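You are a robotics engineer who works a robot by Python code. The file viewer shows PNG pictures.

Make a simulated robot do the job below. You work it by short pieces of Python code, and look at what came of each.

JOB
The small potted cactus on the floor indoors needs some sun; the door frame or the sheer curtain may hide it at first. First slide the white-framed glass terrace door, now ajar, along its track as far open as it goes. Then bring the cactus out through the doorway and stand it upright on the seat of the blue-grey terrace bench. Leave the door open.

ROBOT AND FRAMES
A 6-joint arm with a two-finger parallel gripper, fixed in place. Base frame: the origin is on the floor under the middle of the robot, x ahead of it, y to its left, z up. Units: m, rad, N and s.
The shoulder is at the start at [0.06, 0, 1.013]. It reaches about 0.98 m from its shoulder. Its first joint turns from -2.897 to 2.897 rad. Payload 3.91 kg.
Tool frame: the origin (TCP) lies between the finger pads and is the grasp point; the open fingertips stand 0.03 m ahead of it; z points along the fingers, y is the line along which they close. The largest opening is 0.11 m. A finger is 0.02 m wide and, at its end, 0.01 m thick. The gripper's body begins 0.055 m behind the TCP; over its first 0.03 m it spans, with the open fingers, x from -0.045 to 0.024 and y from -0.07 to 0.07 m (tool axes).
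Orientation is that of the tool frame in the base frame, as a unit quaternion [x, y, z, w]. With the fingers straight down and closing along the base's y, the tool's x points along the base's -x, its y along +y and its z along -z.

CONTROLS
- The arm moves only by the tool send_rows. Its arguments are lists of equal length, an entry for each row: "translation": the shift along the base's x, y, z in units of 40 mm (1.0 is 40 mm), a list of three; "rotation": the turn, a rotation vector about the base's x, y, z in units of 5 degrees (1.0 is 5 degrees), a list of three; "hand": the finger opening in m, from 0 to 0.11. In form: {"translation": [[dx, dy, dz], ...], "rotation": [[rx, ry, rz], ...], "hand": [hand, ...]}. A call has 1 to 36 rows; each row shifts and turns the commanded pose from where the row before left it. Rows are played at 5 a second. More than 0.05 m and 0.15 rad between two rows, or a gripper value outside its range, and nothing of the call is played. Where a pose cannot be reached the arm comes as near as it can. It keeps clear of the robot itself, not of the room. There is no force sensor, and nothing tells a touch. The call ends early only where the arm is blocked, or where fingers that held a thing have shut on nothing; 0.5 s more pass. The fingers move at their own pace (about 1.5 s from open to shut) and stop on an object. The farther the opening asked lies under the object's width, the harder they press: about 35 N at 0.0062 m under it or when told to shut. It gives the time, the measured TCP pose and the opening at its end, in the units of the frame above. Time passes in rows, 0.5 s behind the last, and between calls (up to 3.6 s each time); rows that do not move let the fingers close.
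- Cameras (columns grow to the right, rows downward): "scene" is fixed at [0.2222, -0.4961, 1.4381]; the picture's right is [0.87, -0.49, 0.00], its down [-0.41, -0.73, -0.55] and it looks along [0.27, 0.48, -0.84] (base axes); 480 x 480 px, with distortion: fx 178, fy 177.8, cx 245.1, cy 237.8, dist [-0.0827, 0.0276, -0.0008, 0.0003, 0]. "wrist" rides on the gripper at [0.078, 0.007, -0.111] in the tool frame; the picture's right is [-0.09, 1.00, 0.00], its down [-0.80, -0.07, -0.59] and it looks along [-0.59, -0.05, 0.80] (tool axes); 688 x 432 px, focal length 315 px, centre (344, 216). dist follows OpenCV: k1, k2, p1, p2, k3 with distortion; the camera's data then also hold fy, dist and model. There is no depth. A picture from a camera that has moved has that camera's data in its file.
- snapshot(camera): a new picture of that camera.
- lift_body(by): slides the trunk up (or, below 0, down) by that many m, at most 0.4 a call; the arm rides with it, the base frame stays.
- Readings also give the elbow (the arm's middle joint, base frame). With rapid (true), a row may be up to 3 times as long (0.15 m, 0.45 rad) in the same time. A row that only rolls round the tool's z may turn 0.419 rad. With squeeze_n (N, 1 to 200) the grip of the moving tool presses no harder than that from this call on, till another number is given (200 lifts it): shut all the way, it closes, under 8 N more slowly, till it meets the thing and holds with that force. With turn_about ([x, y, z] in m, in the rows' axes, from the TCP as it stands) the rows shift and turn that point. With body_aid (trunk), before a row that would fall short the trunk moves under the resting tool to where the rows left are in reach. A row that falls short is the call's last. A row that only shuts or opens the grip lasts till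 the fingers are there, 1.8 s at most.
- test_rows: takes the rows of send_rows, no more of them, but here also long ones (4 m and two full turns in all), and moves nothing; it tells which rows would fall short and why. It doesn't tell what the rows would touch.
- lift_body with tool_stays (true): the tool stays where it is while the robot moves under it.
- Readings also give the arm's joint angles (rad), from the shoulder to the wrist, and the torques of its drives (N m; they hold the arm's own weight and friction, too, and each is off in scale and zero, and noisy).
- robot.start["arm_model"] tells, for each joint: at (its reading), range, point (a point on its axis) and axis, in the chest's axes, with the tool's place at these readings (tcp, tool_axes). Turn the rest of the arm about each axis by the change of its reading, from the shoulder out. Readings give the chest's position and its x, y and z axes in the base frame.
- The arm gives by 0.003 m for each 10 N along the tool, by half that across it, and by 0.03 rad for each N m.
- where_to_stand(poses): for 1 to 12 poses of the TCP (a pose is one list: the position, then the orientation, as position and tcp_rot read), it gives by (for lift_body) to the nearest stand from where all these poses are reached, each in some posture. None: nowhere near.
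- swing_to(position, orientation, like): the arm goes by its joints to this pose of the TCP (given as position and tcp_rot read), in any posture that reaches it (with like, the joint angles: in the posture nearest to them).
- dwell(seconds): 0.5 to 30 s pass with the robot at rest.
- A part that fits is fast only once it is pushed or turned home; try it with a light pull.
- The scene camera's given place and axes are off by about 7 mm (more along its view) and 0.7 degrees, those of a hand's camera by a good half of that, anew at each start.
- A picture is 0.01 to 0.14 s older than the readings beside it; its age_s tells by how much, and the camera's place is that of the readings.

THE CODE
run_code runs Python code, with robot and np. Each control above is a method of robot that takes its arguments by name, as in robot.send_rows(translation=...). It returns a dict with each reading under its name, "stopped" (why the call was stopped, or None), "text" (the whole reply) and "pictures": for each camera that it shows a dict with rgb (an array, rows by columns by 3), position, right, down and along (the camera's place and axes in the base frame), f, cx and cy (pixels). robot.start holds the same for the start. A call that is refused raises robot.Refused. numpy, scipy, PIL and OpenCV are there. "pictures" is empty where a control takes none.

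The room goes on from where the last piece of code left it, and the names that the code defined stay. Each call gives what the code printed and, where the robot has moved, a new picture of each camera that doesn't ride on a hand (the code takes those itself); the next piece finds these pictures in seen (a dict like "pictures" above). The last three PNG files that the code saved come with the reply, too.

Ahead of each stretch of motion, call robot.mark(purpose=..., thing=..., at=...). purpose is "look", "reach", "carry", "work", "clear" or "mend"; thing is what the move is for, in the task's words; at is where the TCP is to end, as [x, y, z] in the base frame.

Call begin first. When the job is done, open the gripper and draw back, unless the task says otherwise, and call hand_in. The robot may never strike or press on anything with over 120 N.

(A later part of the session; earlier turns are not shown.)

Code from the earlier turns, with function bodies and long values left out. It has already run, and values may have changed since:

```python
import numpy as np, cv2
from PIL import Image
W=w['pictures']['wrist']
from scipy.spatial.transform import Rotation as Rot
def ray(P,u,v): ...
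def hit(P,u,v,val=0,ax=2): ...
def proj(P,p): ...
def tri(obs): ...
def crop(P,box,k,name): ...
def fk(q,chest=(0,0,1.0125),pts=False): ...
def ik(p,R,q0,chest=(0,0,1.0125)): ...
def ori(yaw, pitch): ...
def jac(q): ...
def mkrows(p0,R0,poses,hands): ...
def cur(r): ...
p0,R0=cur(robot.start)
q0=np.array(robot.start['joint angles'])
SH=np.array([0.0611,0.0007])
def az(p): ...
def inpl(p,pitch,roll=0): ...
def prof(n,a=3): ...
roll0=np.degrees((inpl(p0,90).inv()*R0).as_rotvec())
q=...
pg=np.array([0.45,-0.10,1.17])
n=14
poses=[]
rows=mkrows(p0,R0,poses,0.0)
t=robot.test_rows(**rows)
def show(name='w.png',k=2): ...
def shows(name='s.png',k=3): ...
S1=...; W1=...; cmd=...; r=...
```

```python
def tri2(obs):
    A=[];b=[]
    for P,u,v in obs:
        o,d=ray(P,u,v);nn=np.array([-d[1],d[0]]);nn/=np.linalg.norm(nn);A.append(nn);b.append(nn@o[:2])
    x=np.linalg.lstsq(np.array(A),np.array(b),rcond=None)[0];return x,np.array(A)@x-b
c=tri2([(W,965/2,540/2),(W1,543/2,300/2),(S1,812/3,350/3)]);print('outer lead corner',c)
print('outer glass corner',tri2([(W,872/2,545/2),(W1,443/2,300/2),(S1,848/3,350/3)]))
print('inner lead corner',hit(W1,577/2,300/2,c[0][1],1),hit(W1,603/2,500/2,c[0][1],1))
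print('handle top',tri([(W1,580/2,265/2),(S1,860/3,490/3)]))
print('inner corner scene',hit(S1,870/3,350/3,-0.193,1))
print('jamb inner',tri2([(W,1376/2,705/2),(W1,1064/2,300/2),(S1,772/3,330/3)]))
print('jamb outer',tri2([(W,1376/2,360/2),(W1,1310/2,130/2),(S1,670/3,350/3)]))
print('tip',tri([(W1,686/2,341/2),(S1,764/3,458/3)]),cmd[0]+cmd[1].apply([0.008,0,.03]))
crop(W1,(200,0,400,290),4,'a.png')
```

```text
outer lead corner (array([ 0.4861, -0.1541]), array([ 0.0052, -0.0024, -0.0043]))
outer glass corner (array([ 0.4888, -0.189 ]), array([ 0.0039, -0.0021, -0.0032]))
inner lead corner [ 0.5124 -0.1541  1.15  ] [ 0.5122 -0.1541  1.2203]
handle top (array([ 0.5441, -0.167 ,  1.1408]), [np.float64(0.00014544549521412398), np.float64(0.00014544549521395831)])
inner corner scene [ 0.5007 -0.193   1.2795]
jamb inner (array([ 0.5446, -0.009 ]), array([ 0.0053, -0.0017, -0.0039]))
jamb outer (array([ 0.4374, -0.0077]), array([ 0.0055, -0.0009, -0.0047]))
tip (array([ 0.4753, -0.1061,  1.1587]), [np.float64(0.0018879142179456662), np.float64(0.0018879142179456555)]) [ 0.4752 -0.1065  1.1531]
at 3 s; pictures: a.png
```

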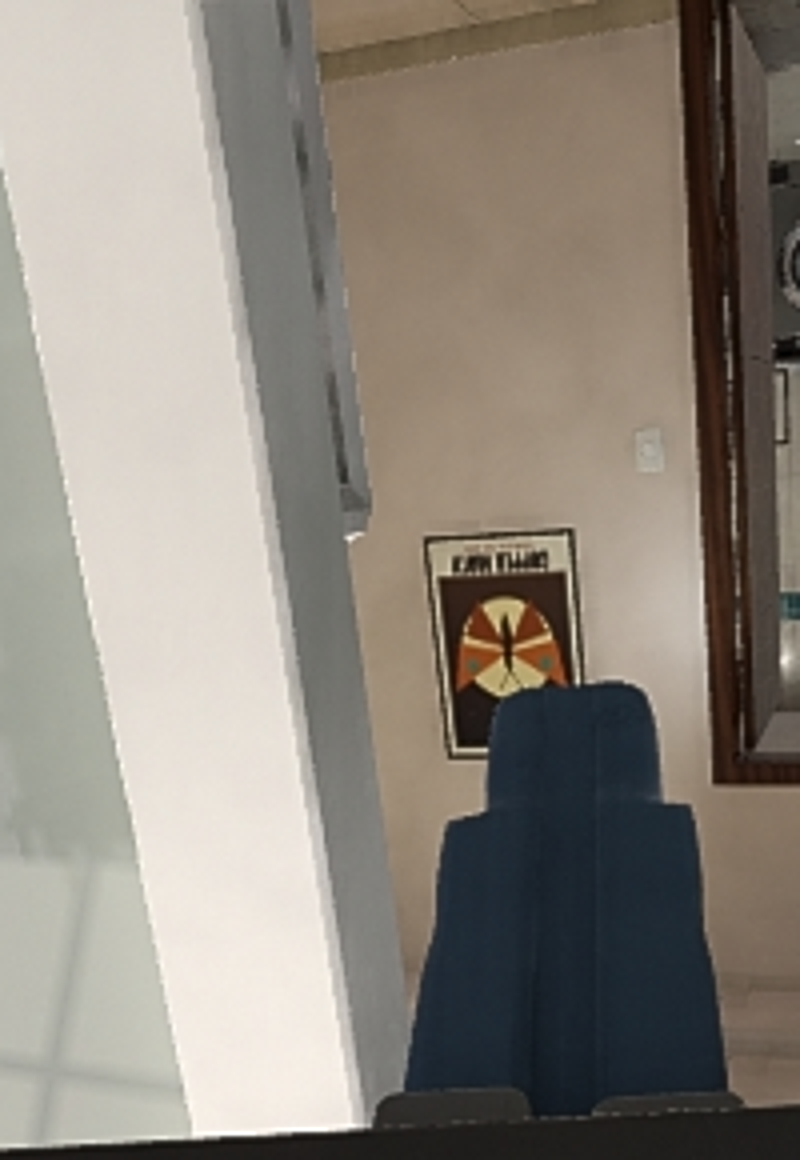

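```python
CO=np.array([0,-0.008,0.028])
def doorpose(y,x=0.505,z=1.165):
    pt=np.interp(-y,[0.12,0.3,0.5,0.7,0.8,0.88],[18,15,9,1,-4,-10])
    c=np.array([x,y,z]);p=c.copy()
    for _ in range(6): R=inpl(p,pt);p=c-R.apply(CO)
    return p,R
q=np.array(r['joint angles'])
for y in np.arange(-.13,-.92,-.05):
    p,R=doorpose(y);q,e=ik(p,R,q);print(round(y,2),p,q,round(e,4))
```

```text
-0.13 [ 0.4814 -0.1152  1.1736] [ 0.2647 -0.3205 -0.      2.4614  0.016  -0.2589 -0.0139] 0.0
-0.18 [ 0.4829 -0.1629  1.1732] [ 0.3655 -0.2719 -0.      2.4344  0.0143 -0.2951 -0.0123] 0.0
-0.23 [ 0.4845 -0.2108  1.1728] [ 0.459  -0.2124 -0.      2.3957  0.0127 -0.3304 -0.0106] 0.0
-0.28 [ 0.4861 -0.2591  1.1724] [ 0.5445 -0.1447 -0.      2.3452  0.0112 -0.3622 -0.0092] 0.0
-0.33 [ 0.4877 -0.3076  1.1718] [ 0.6219 -0.0697 -0.      2.2867  0.0097 -0.4001 -0.0078] 0.0
-0.38 [ 0.4891 -0.3564  1.1711] [ 0.6915  0.0104 -0.      2.2187  0.0084 -0.4384 -0.0067] 0.0
-0.43 [ 0.4905 -0.4053  1.1704] [ 0.7539  0.0937 -0.      2.1389  0.0074 -0.4681 -0.0058] 0.0
-0.48 [ 0.4918 -0.4544  1.1697] [ 0.8098  0.1793 -0.      2.0474  0.0067 -0.4884 -0.0052] 0.0
-0.53 [ 0.493  -0.5037  1.1688] [ 0.8597  0.2684 -0.      1.9458  0.006  -0.5073 -0.0047] 0.0
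-0.58 [ 0.4941 -0.5531  1.1678] [ 0.9044  0.361  -0.      1.8324  0.0055 -0.5214 -0.0043] 0.0
-0.63 [ 0.4952 -0.6026  1.1669] [ 0.9446  0.457  -0.      1.704   0.0051 -0.524  -0.004 ] 0.0
-0.68 [ 0.4961 -0.6523  1.1659] [ 0.9807  0.5582 -0.      1.5581  0.0048 -0.5142 -0.0039] 0.0
-0.73 [ 0.497  -0.702   1.1648] [ 1.0133  0.6684 -0.      1.3909  0.0046 -0.4973 -0.0039] 0.0
-0.78 [ 0.4979 -0.7518  1.1635] [ 1.0428  0.7924 -0.      1.1914  0.0046 -0.4654 -0.004 ] 0.0
-0.83 [ 0.4987 -0.8017  1.162 ] [ 1.0696  0.945  -0.      0.9356  0.0047 -0.4189 -0.0043] 0.0
-0.88 [ 0.4995 -0.8518  1.1601] [ 1.094   1.1854 -0.      0.4969  0.0063 -0.286  -0.0062] 0.0
at 3 s; pictures: none, as the robot has not moved
```

```python
def go(poses,hands,**kw):
    global cmd,r
    r=robot.send_rows(**mkrows(cmd[0],cmd[1],poses,hands),**kw);cmd=poses[-1];return r
def rep():
    p,R=cur(r);print('t',r['time_s'],'cmd',cmd[0],'err',p-cmd[0],'tq',r['joint torques'],'q',r['joint angles'],r['stopped'])
poses=[doorpose(-.118,.484,1.163),doorpose(-.126,.497,1.164),doorpose(-.137,.504),doorpose(-.146)]
y=-.146
for d in [7,7,7,8,10,12,14,16,16,16,16,14,11]:
    y-=d/1000;poses.append(doorpose(y))
robot.mark(purpose='work',thing='terrace door',at=poses[-1][0].tolist())
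go(poses,0.0);rep();print(y)
W2=show();S2=shows()
```

```text
t 7.2 cmd [ 0.4868 -0.2785  1.1722] err [ 0.0003 -0.0016 -0.0013] tq [3.88, -12.29, 0.32, -5.59, 0.18, -1.23, 0.09] q [0.583, -0.113, 0.0, 2.323, -0.017, -0.377, 0.009] None
-0.3000000000000001
at 7 s; pictures: scene, w.png, s.png
```

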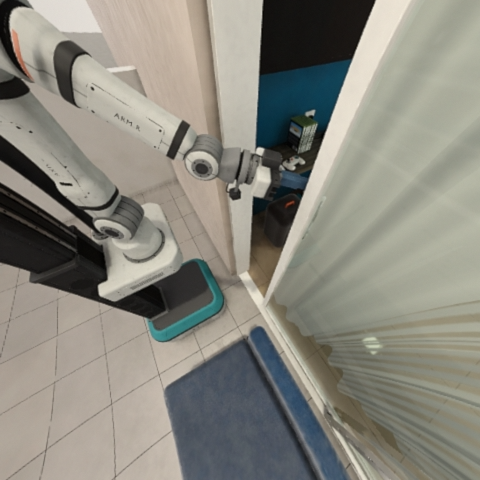

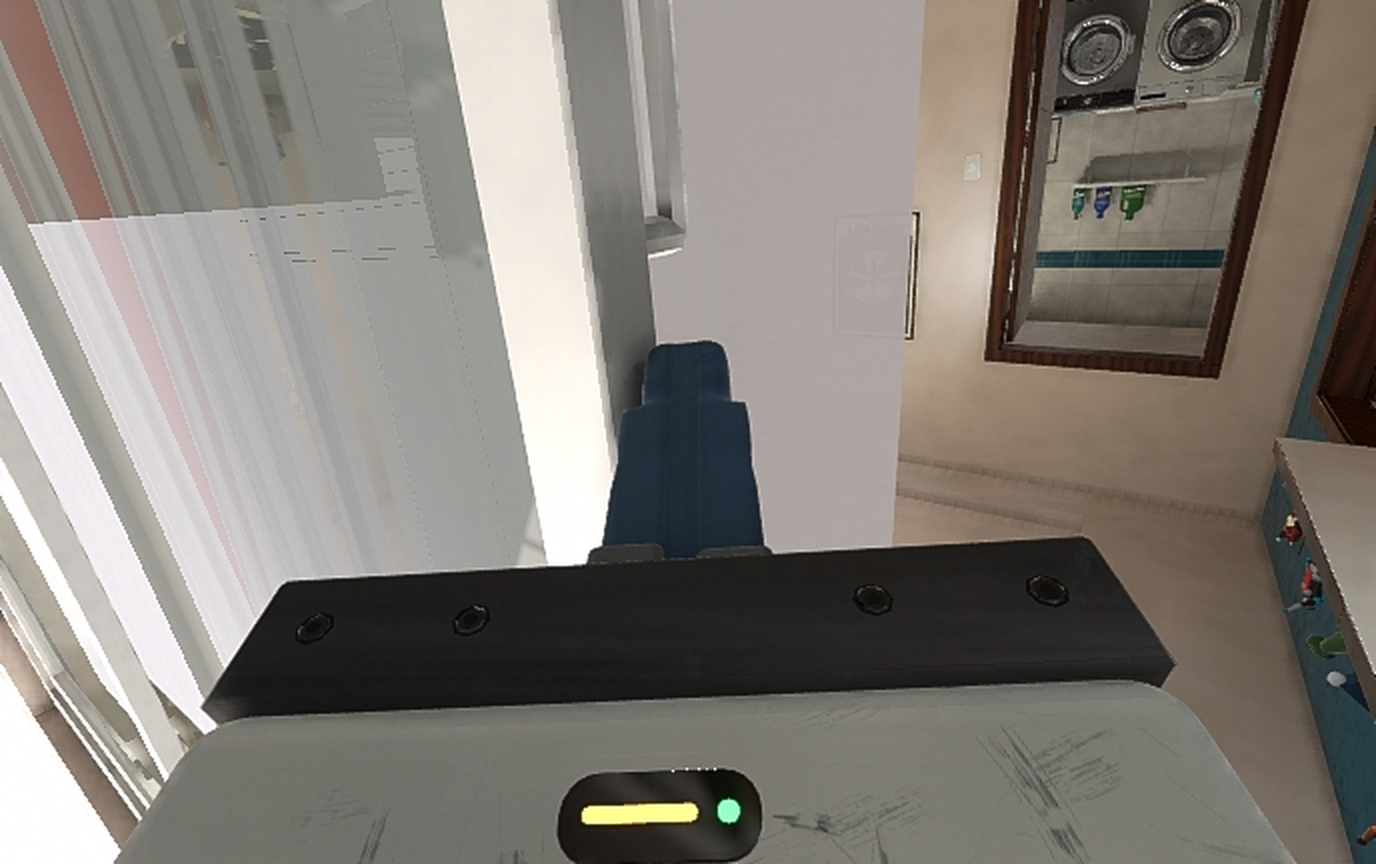

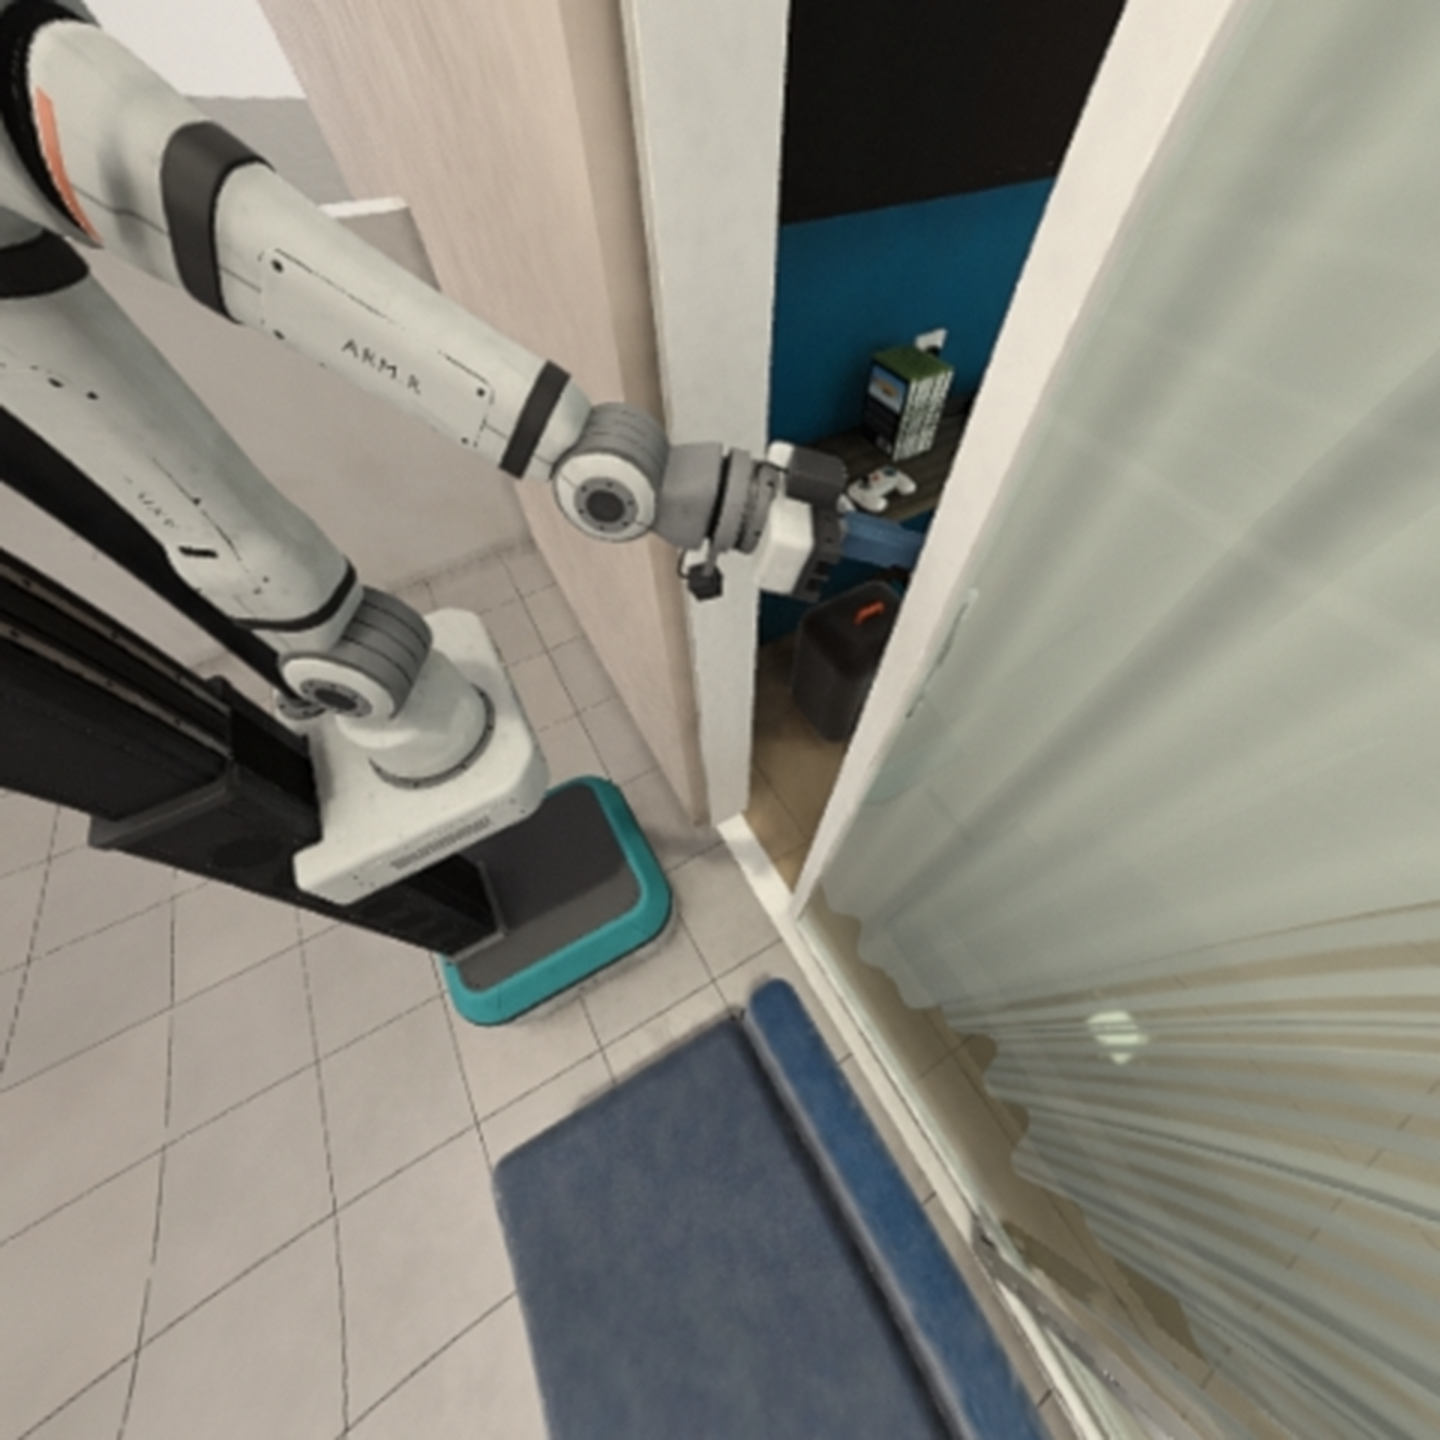

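```python
p,R=cur(r)
for yy in (-.300,-.303,-.306):
    print(yy,hit(W2,597/2,300/2,yy,1),hit(W2,653/2,300/2,yy,1),hit(W2,503/2,300/2,yy-.034,1))
print([2*proj(W2,p+R.apply(c)) for c in ([.01,-.008,.03],[.01,.008,.03],[0.01,0,.03],[0.01,-.01,.028])])
print('curtain edge',tri2([(W,710/2,555/2),(W2,908/2,300/2),(S1,1060/3,320/3)]))
for u,v in [(0,635),(140,810),(0,430),(160,760),(0,560),(55,680),(0,270),(200,700)]: print((u,v),hit(W2,u/2,v/2,0.46,0),hit(W2,u/2,v/2,0.40,0))
crop(W2,(0,130,150,432),5,'a.png');crop(W2,(270,130,400,240),8,'b.png')
```

```text
-0.3 [ 0.4848 -0.3     1.1454] [ 0.5044 -0.3     1.149 ] [ 0.487  -0.334   1.1468]
-0.303 [ 0.488  -0.303   1.1461] [ 0.5082 -0.303   1.1498] [ 0.4894 -0.337   1.1473]
-0.306 [ 0.4912 -0.306   1.1468] [ 0.5121 -0.306   1.1506] [ 0.4918 -0.34    1.1478]
[array([651.7985, 317.6895]), array([716.1683, 312.3959]), array([683.8935, 315.0501]), array([643.3344, 322.0042])]
curtain edge (array([ 0.5929, -0.2618]), array([-0.0029,  0.0022,  0.0009]))
(0, 635) [ 0.46   -4.1349  2.7363] [ 0.4    -1.0877  1.4863]
(140, 810) [ 0.46   -1.7991  2.2751] [ 0.4    -0.5626  1.3826]
(0, 430) [ 0.46   -1.009   1.2754] [ 0.4    -0.385   1.1579]
(160, 760) [ 0.46   -1.0848  1.7137] [ 0.4    -0.402   1.2564]
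(0, 560) [ 0.46   -1.8081  1.6489] [ 0.4    -0.5646  1.2418]
(55, 680) [ 0.46   -2.1618  2.0857] [ 0.4    -0.6441  1.34  ]
(0, 270) [ 0.46   -0.7116  1.1365] [ 0.4    -0.3181  1.1266]
(200, 700) [ 0.46   -0.7144  1.4395] [ 0.4    -0.3187  1.1948]
at 7 s; pictures: a.png, b.png
```

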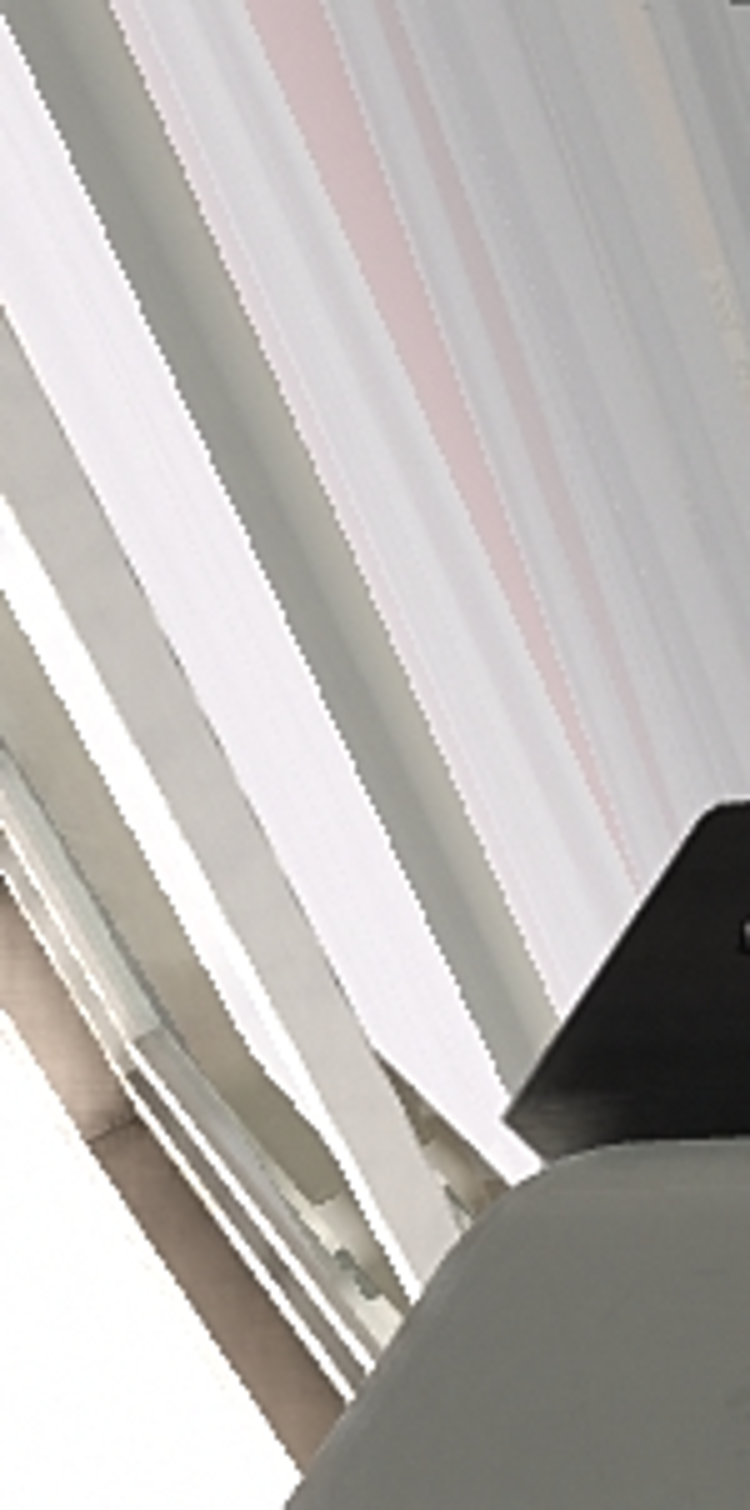

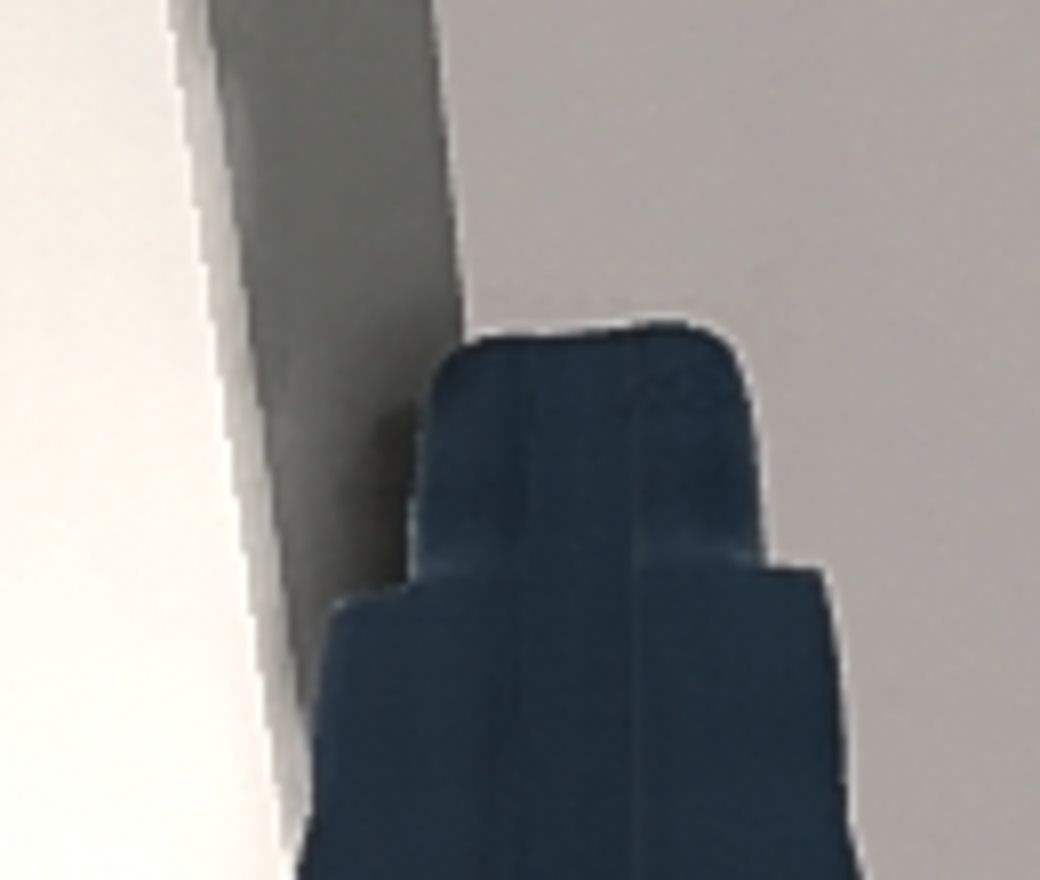

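```python
robot.mark(purpose='work',thing='terrace door',at=doorpose(-0.62,0.502)[0].tolist())
def xx(y): return np.interp(-y,[.3,.42],[.505,.502])
def push_to(yend):
    global y
    while y>yend+1e-4:
        st=min(np.interp(-y,[.3,.7],[.017,.02]),y-yend)
        go([doorpose(y-st/2,xx(y-st/2)),doorpose(y-st,xx(y-st))],0.0);y-=st
        p,R=cur(r);print(round(y,3),p-cmd[0],r['joint torques'],r['stopped'])
        if r['stopped'] or r['joint torques'][0]>11 or (p-cmd[0])[1]>0.004: break
push_to(-0.62)
W3=show()
```

```text
-0.317 [-0.001  -0.0021  0.001 ] [0.4, -11.87, -0.41, -5.72, 0.02, -1.43, -0.02] None
-0.334 [-0.0016 -0.0008 -0.0013] [1.65, -12.45, -0.36, -5.49, 0.36, -1.16, 0.02] None
-0.351 [ 0.0003 -0.0011 -0.0015] [-0.14, -13.22, -0.27, -6.12, -0.17, -1.54, 0.05] None
-0.369 [-0.0008 -0.0012 -0.0012] [0.33, -14.38, 0.01, -6.17, -0.25, -1.51, -0.03] None
-0.386 [-0.0007 -0.0015 -0.001 ] [1.65, -14.28, -0.23, -5.9, 0.26, -1.35, -0.02] None
-0.404 [ 0.     -0.0007 -0.0015] [1.06, -15.43, 0.15, -5.91, 0.08, -1.45, -0.02] None
-0.422 [-0.0019 -0.0005 -0.    ] [1.34, -17.65, 0.02, -5.93, 0.23, -1.51, 0.02] None
-0.44 [-0.0027 -0.001   0.0008] [-0.19, -16.89, -0.08, -6.01, 0.07, -1.49, -0.03] None
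-0.458 [-0.0017  0.0007  0.0007] [0.9, -17.39, 0.21, -6.08, 0.1, -1.31, -0.07] None
-0.476 [-0.0006 -0.0005 -0.0001] [-0.36, -19.04, 0.16, -5.94, 0.05, -1.31, -0.02] None
-0.494 [-0.0012 -0.0003 -0.0008] [1.85, -19.62, -0.17, -6.05, 0.18, -1.47, -0.09] None
-0.513 [-0.0005 -0.0003  0.0009] [0.28, -20.29, -0.11, -5.9, 0.01, -1.48, -0.02] None
-0.531 [-0.0023  0.0005  0.0001] [1.25, -21.86, -0.02, -5.99, 0.06, -1.32, -0.12] None
-0.55 [-0.0028 -0.0006  0.0013] [-0.27, -23.05, 0.16, -5.96, 0.1, -1.47, -0.08] None
-0.569 [-0.0018 -0.0029  0.0009] [1.26, -23.75, -0.04, -6.26, 0.1, -1.21, -0.02] None
-0.588 [-0.0013 -0.0015  0.0002] [1.31, -24.44, -0.22, -5.87, 0.07, -1.32, 0.03] None
-0.607 [-0.0003 -0.0015  0.0012] [-0.02, -25.87, -0.22, -6.45, 0.13, -1.51, -0.05] None
-0.62 [-0.0007  0.0001  0.0012] [3.94, -26.8, -0.07, -6.42, 0.59, -1.37, -0.03] None
at 22 s; pictures: scene, w.png
```

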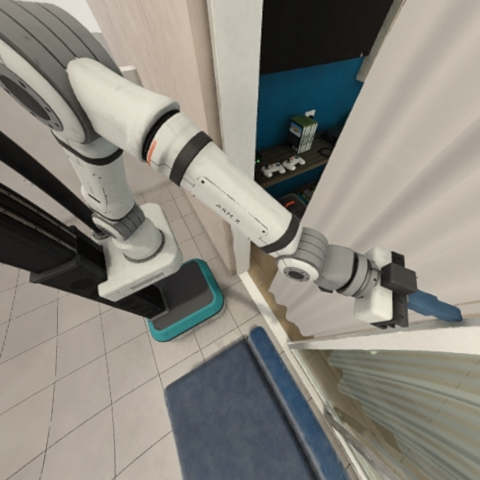

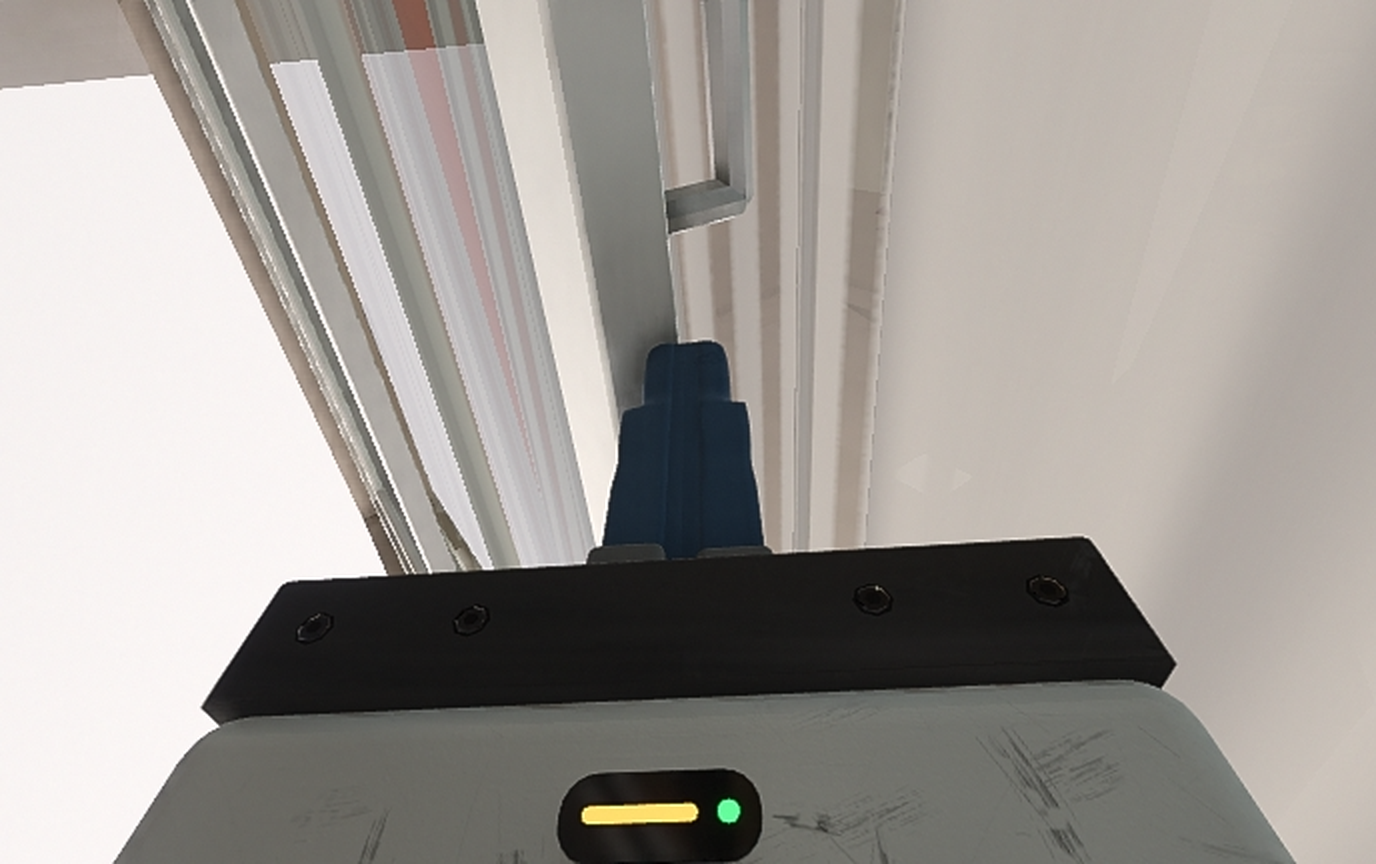

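```python
robot.mark(purpose='work',thing='terrace door',at=doorpose(-0.86,0.502)[0].tolist())
def push_to(yend,st0=.018):
    global y
    while y>yend+1e-4:
        st=min(st0,y-yend)
        go([doorpose(y-st*k/3,.502) for k in (1,2,3)],0.0);y-=st
        p,R=cur(r);print(round(y,3),p-cmd[0],r['joint torques'],r['stopped'])
        if r['stopped'] or r['joint torques'][0]>8 or (p-cmd[0])[1]>0.004: break
push_to(-0.854)
W4=show();rep()
```

```text
-0.638 [0.0003 0.0021 0.0004] [6.05, -28.21, -0.04, -6.46, 1.07, -1.59, 0.01] None
-0.656 [-0.0003  0.0018  0.0004] [5.88, -28.43, -0.32, -6.38, 0.91, -1.28, -0.02] None
-0.674 [-0.0006  0.0029  0.0003] [7.57, -30.23, -0.26, -7.63, 0.84, -1.67, 0.02] None
-0.692 [-0.0004  0.0029  0.001 ] [6.09, -30.48, -0.07, -6.8, 0.67, -1.48, 0.06] None
-0.71 [-0.0008  0.0021 -0.    ] [3.5, -32.04, -0.15, -7.31, 0.66, -1.57, -0.01] None
-0.728 [-0.0003 -0.0002  0.0014] [2.9, -31.48, -0.36, -6.34, 0.52, -1.33, -0.06] None
-0.746 [-0.0007 -0.0003  0.0013] [4.61, -33.84, 0.02, -7.01, 0.56, -1.55, -0.05] None
-0.764 [-0.0002 -0.0001  0.0016] [4.99, -36.71, -0.6, -7.16, 0.68, -2.01, -0.05] None
-0.782 [-0.0012  0.0002  0.0011] [4.54, -35.97, -0.42, -7.37, 0.26, -1.46, 0.03] None
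-0.8 [ 0.0003 -0.0007  0.0005] [2.64, -38.57, 0.0, -7.38, 0.35, -1.96, -0.16] None
-0.818 [-0.0007 -0.0004  0.0014] [3.79, -38.38, 0.01, -6.96, 0.25, -1.67, -0.02] None
-0.836 [-0.0002 -0.0005  0.0011] [3.03, -41.24, -0.13, -7.44, 0.15, -1.9, -0.07] None
-0.854 [0.0002 0.0009 0.0007] [3.52, -40.15, -0.18, -7.34, 0.36, -1.44, -0.09] None
t 35.2 cmd [ 0.4962 -0.8257  1.1611] err [0.0002 0.0009 0.0007] tq [3.52, -40.15, -0.18, -7.34, 0.36, -1.44, -0.09] q [1.086, 1.03, 0.0, 0.787, -0.003, -0.386, -0.003] None
at 35 s; pictures: scene, w.png
```

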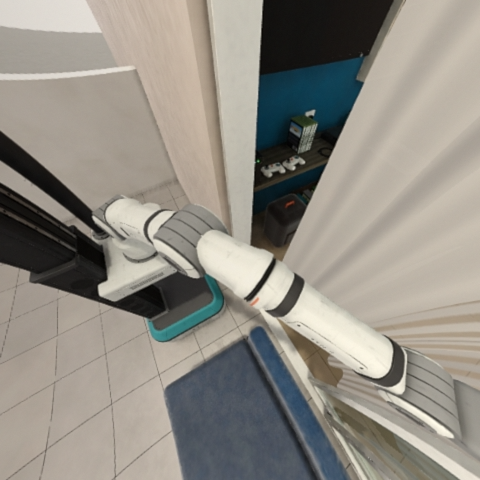

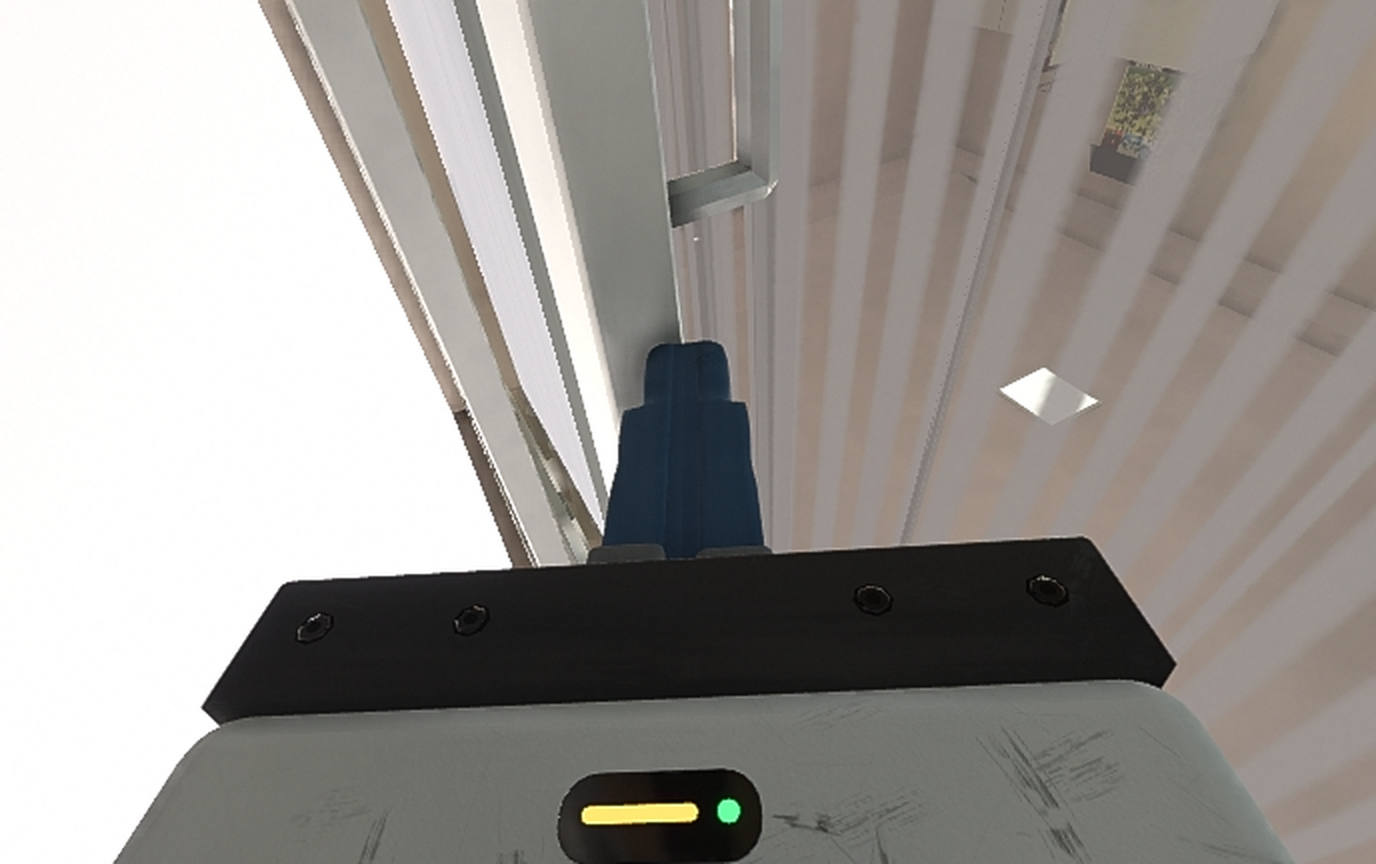

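```python
ps=[doorpose(yy,.502) for yy in np.arange(-.858,-.905,-.004)]
print(robot.test_rows(**mkrows(*cmd,ps,0.))['text'])
robot.mark(purpose='work',thing='terrace door',at=doorpose(-0.882,0.502)[0].tolist())
push_to(-0.882,.014);rep();W5=show()
```

```text
would fall short: row 10, 11, 12 (row 10: the arm is stretched; short by 0.004 m and 0.0 rad; no clear posture reaches the last pose from here; with body_aid the robot looks for a place from which the rows are in reach)
-0.868 [0.0001 0.0001 0.0001] [3.34, -43.97, 0.01, -7.68, 0.06, -1.84, -0.02] None
-0.882 [-0.0013  0.0006  0.0009] [5.09, -43.88, 0.14, -7.5, 0.41, -1.83, -0.09] None
t 37.1 cmd [ 0.4966 -0.8538  1.1601] err [-0.0013  0.0006  0.0009] tq [5.09, -43.88, 0.14, -7.5, 0.41, -1.83, -0.09] q [1.101, 1.18, 0.0, 0.506, -0.031, -0.286, 0.031] None
at 37 s; pictures: scene, w.png
```

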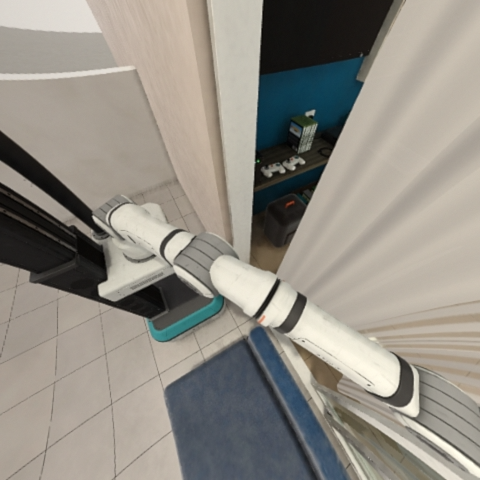

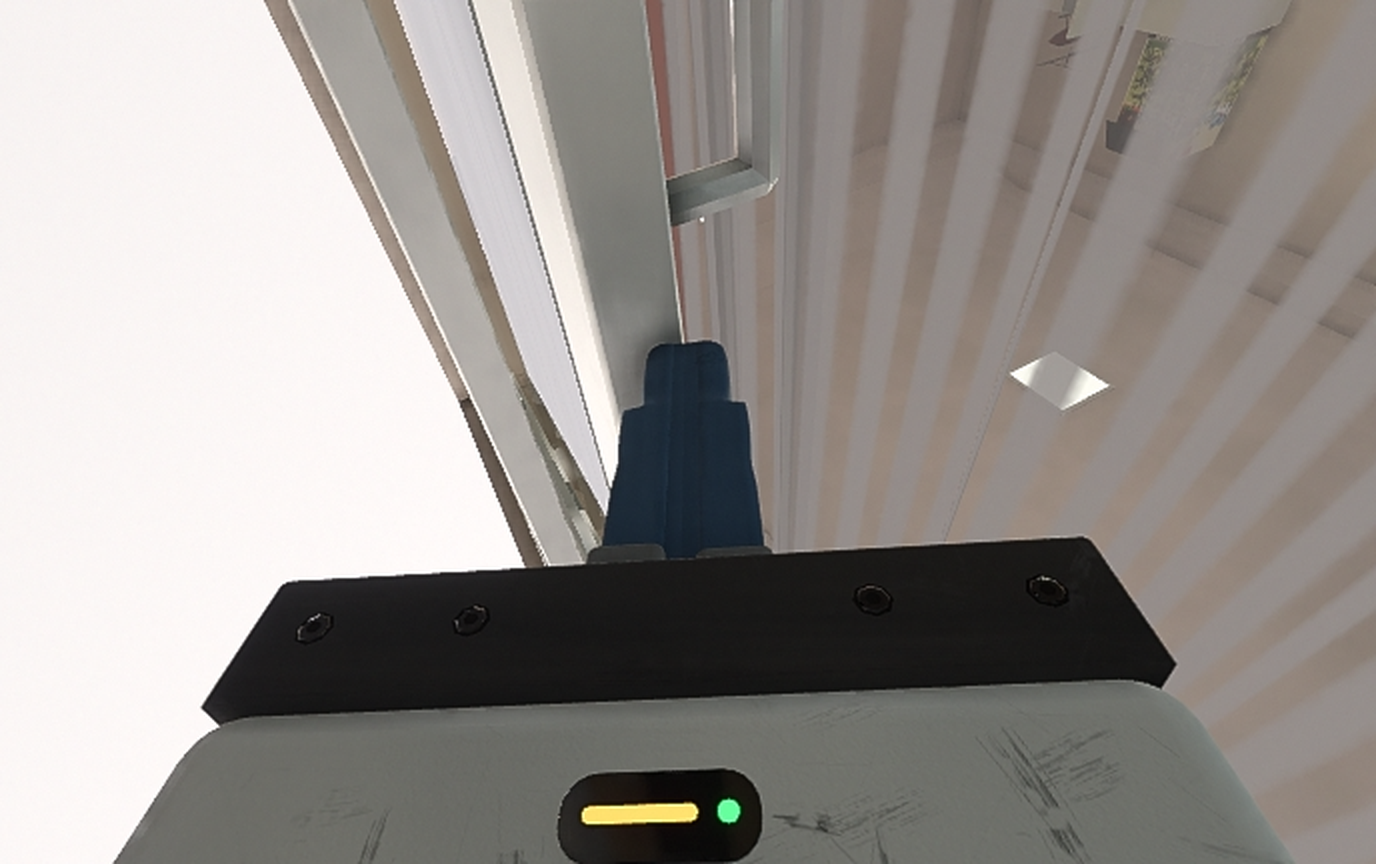

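```python
print('far top corner',tri([(W2,88/5,130+1142/5),(W3,364/2,517/2),(W4,455/2,412/2),(W5,460/2,401/2)]))
print('fixed stile outer',tri2([(W2,20,130+665/5),(W3,315/2,300/2),(W4,430/2,300/2),(W5,422/2,300/2)]))
print('fixed stile inner',tri2([(W2,20,130+505/5),(W3,342/2,300/2),(W4,470/2,300/2),(W5,478/2,300/2)]))
S5=robot.snapshot(camera='scene')['pictures']['scene']
crop(S5,(290,360,410,480),9,'a.png');crop(W5,(120,0,350,290),5,'b.png');crop(W3,(60,0,320,290),5,'c.png')
```

```text
far top corner (array([ 0.4128, -2.1321,  2.1333]), [np.float64(0.009334569660900493), np.float64(0.002876010405304856), np.float64(0.008252700607998082), np.float64(0.0011246341447967339)])
fixed stile outer (array([ 0.4544, -1.0008]), array([ 0.0007,  0.0007, -0.0039,  0.0025]))
fixed stile inner (array([ 0.4714, -0.9907]), array([-0.0005,  0.0022, -0.0021,  0.0003]))
at 37 s; pictures: a.png, b.png, c.png
```

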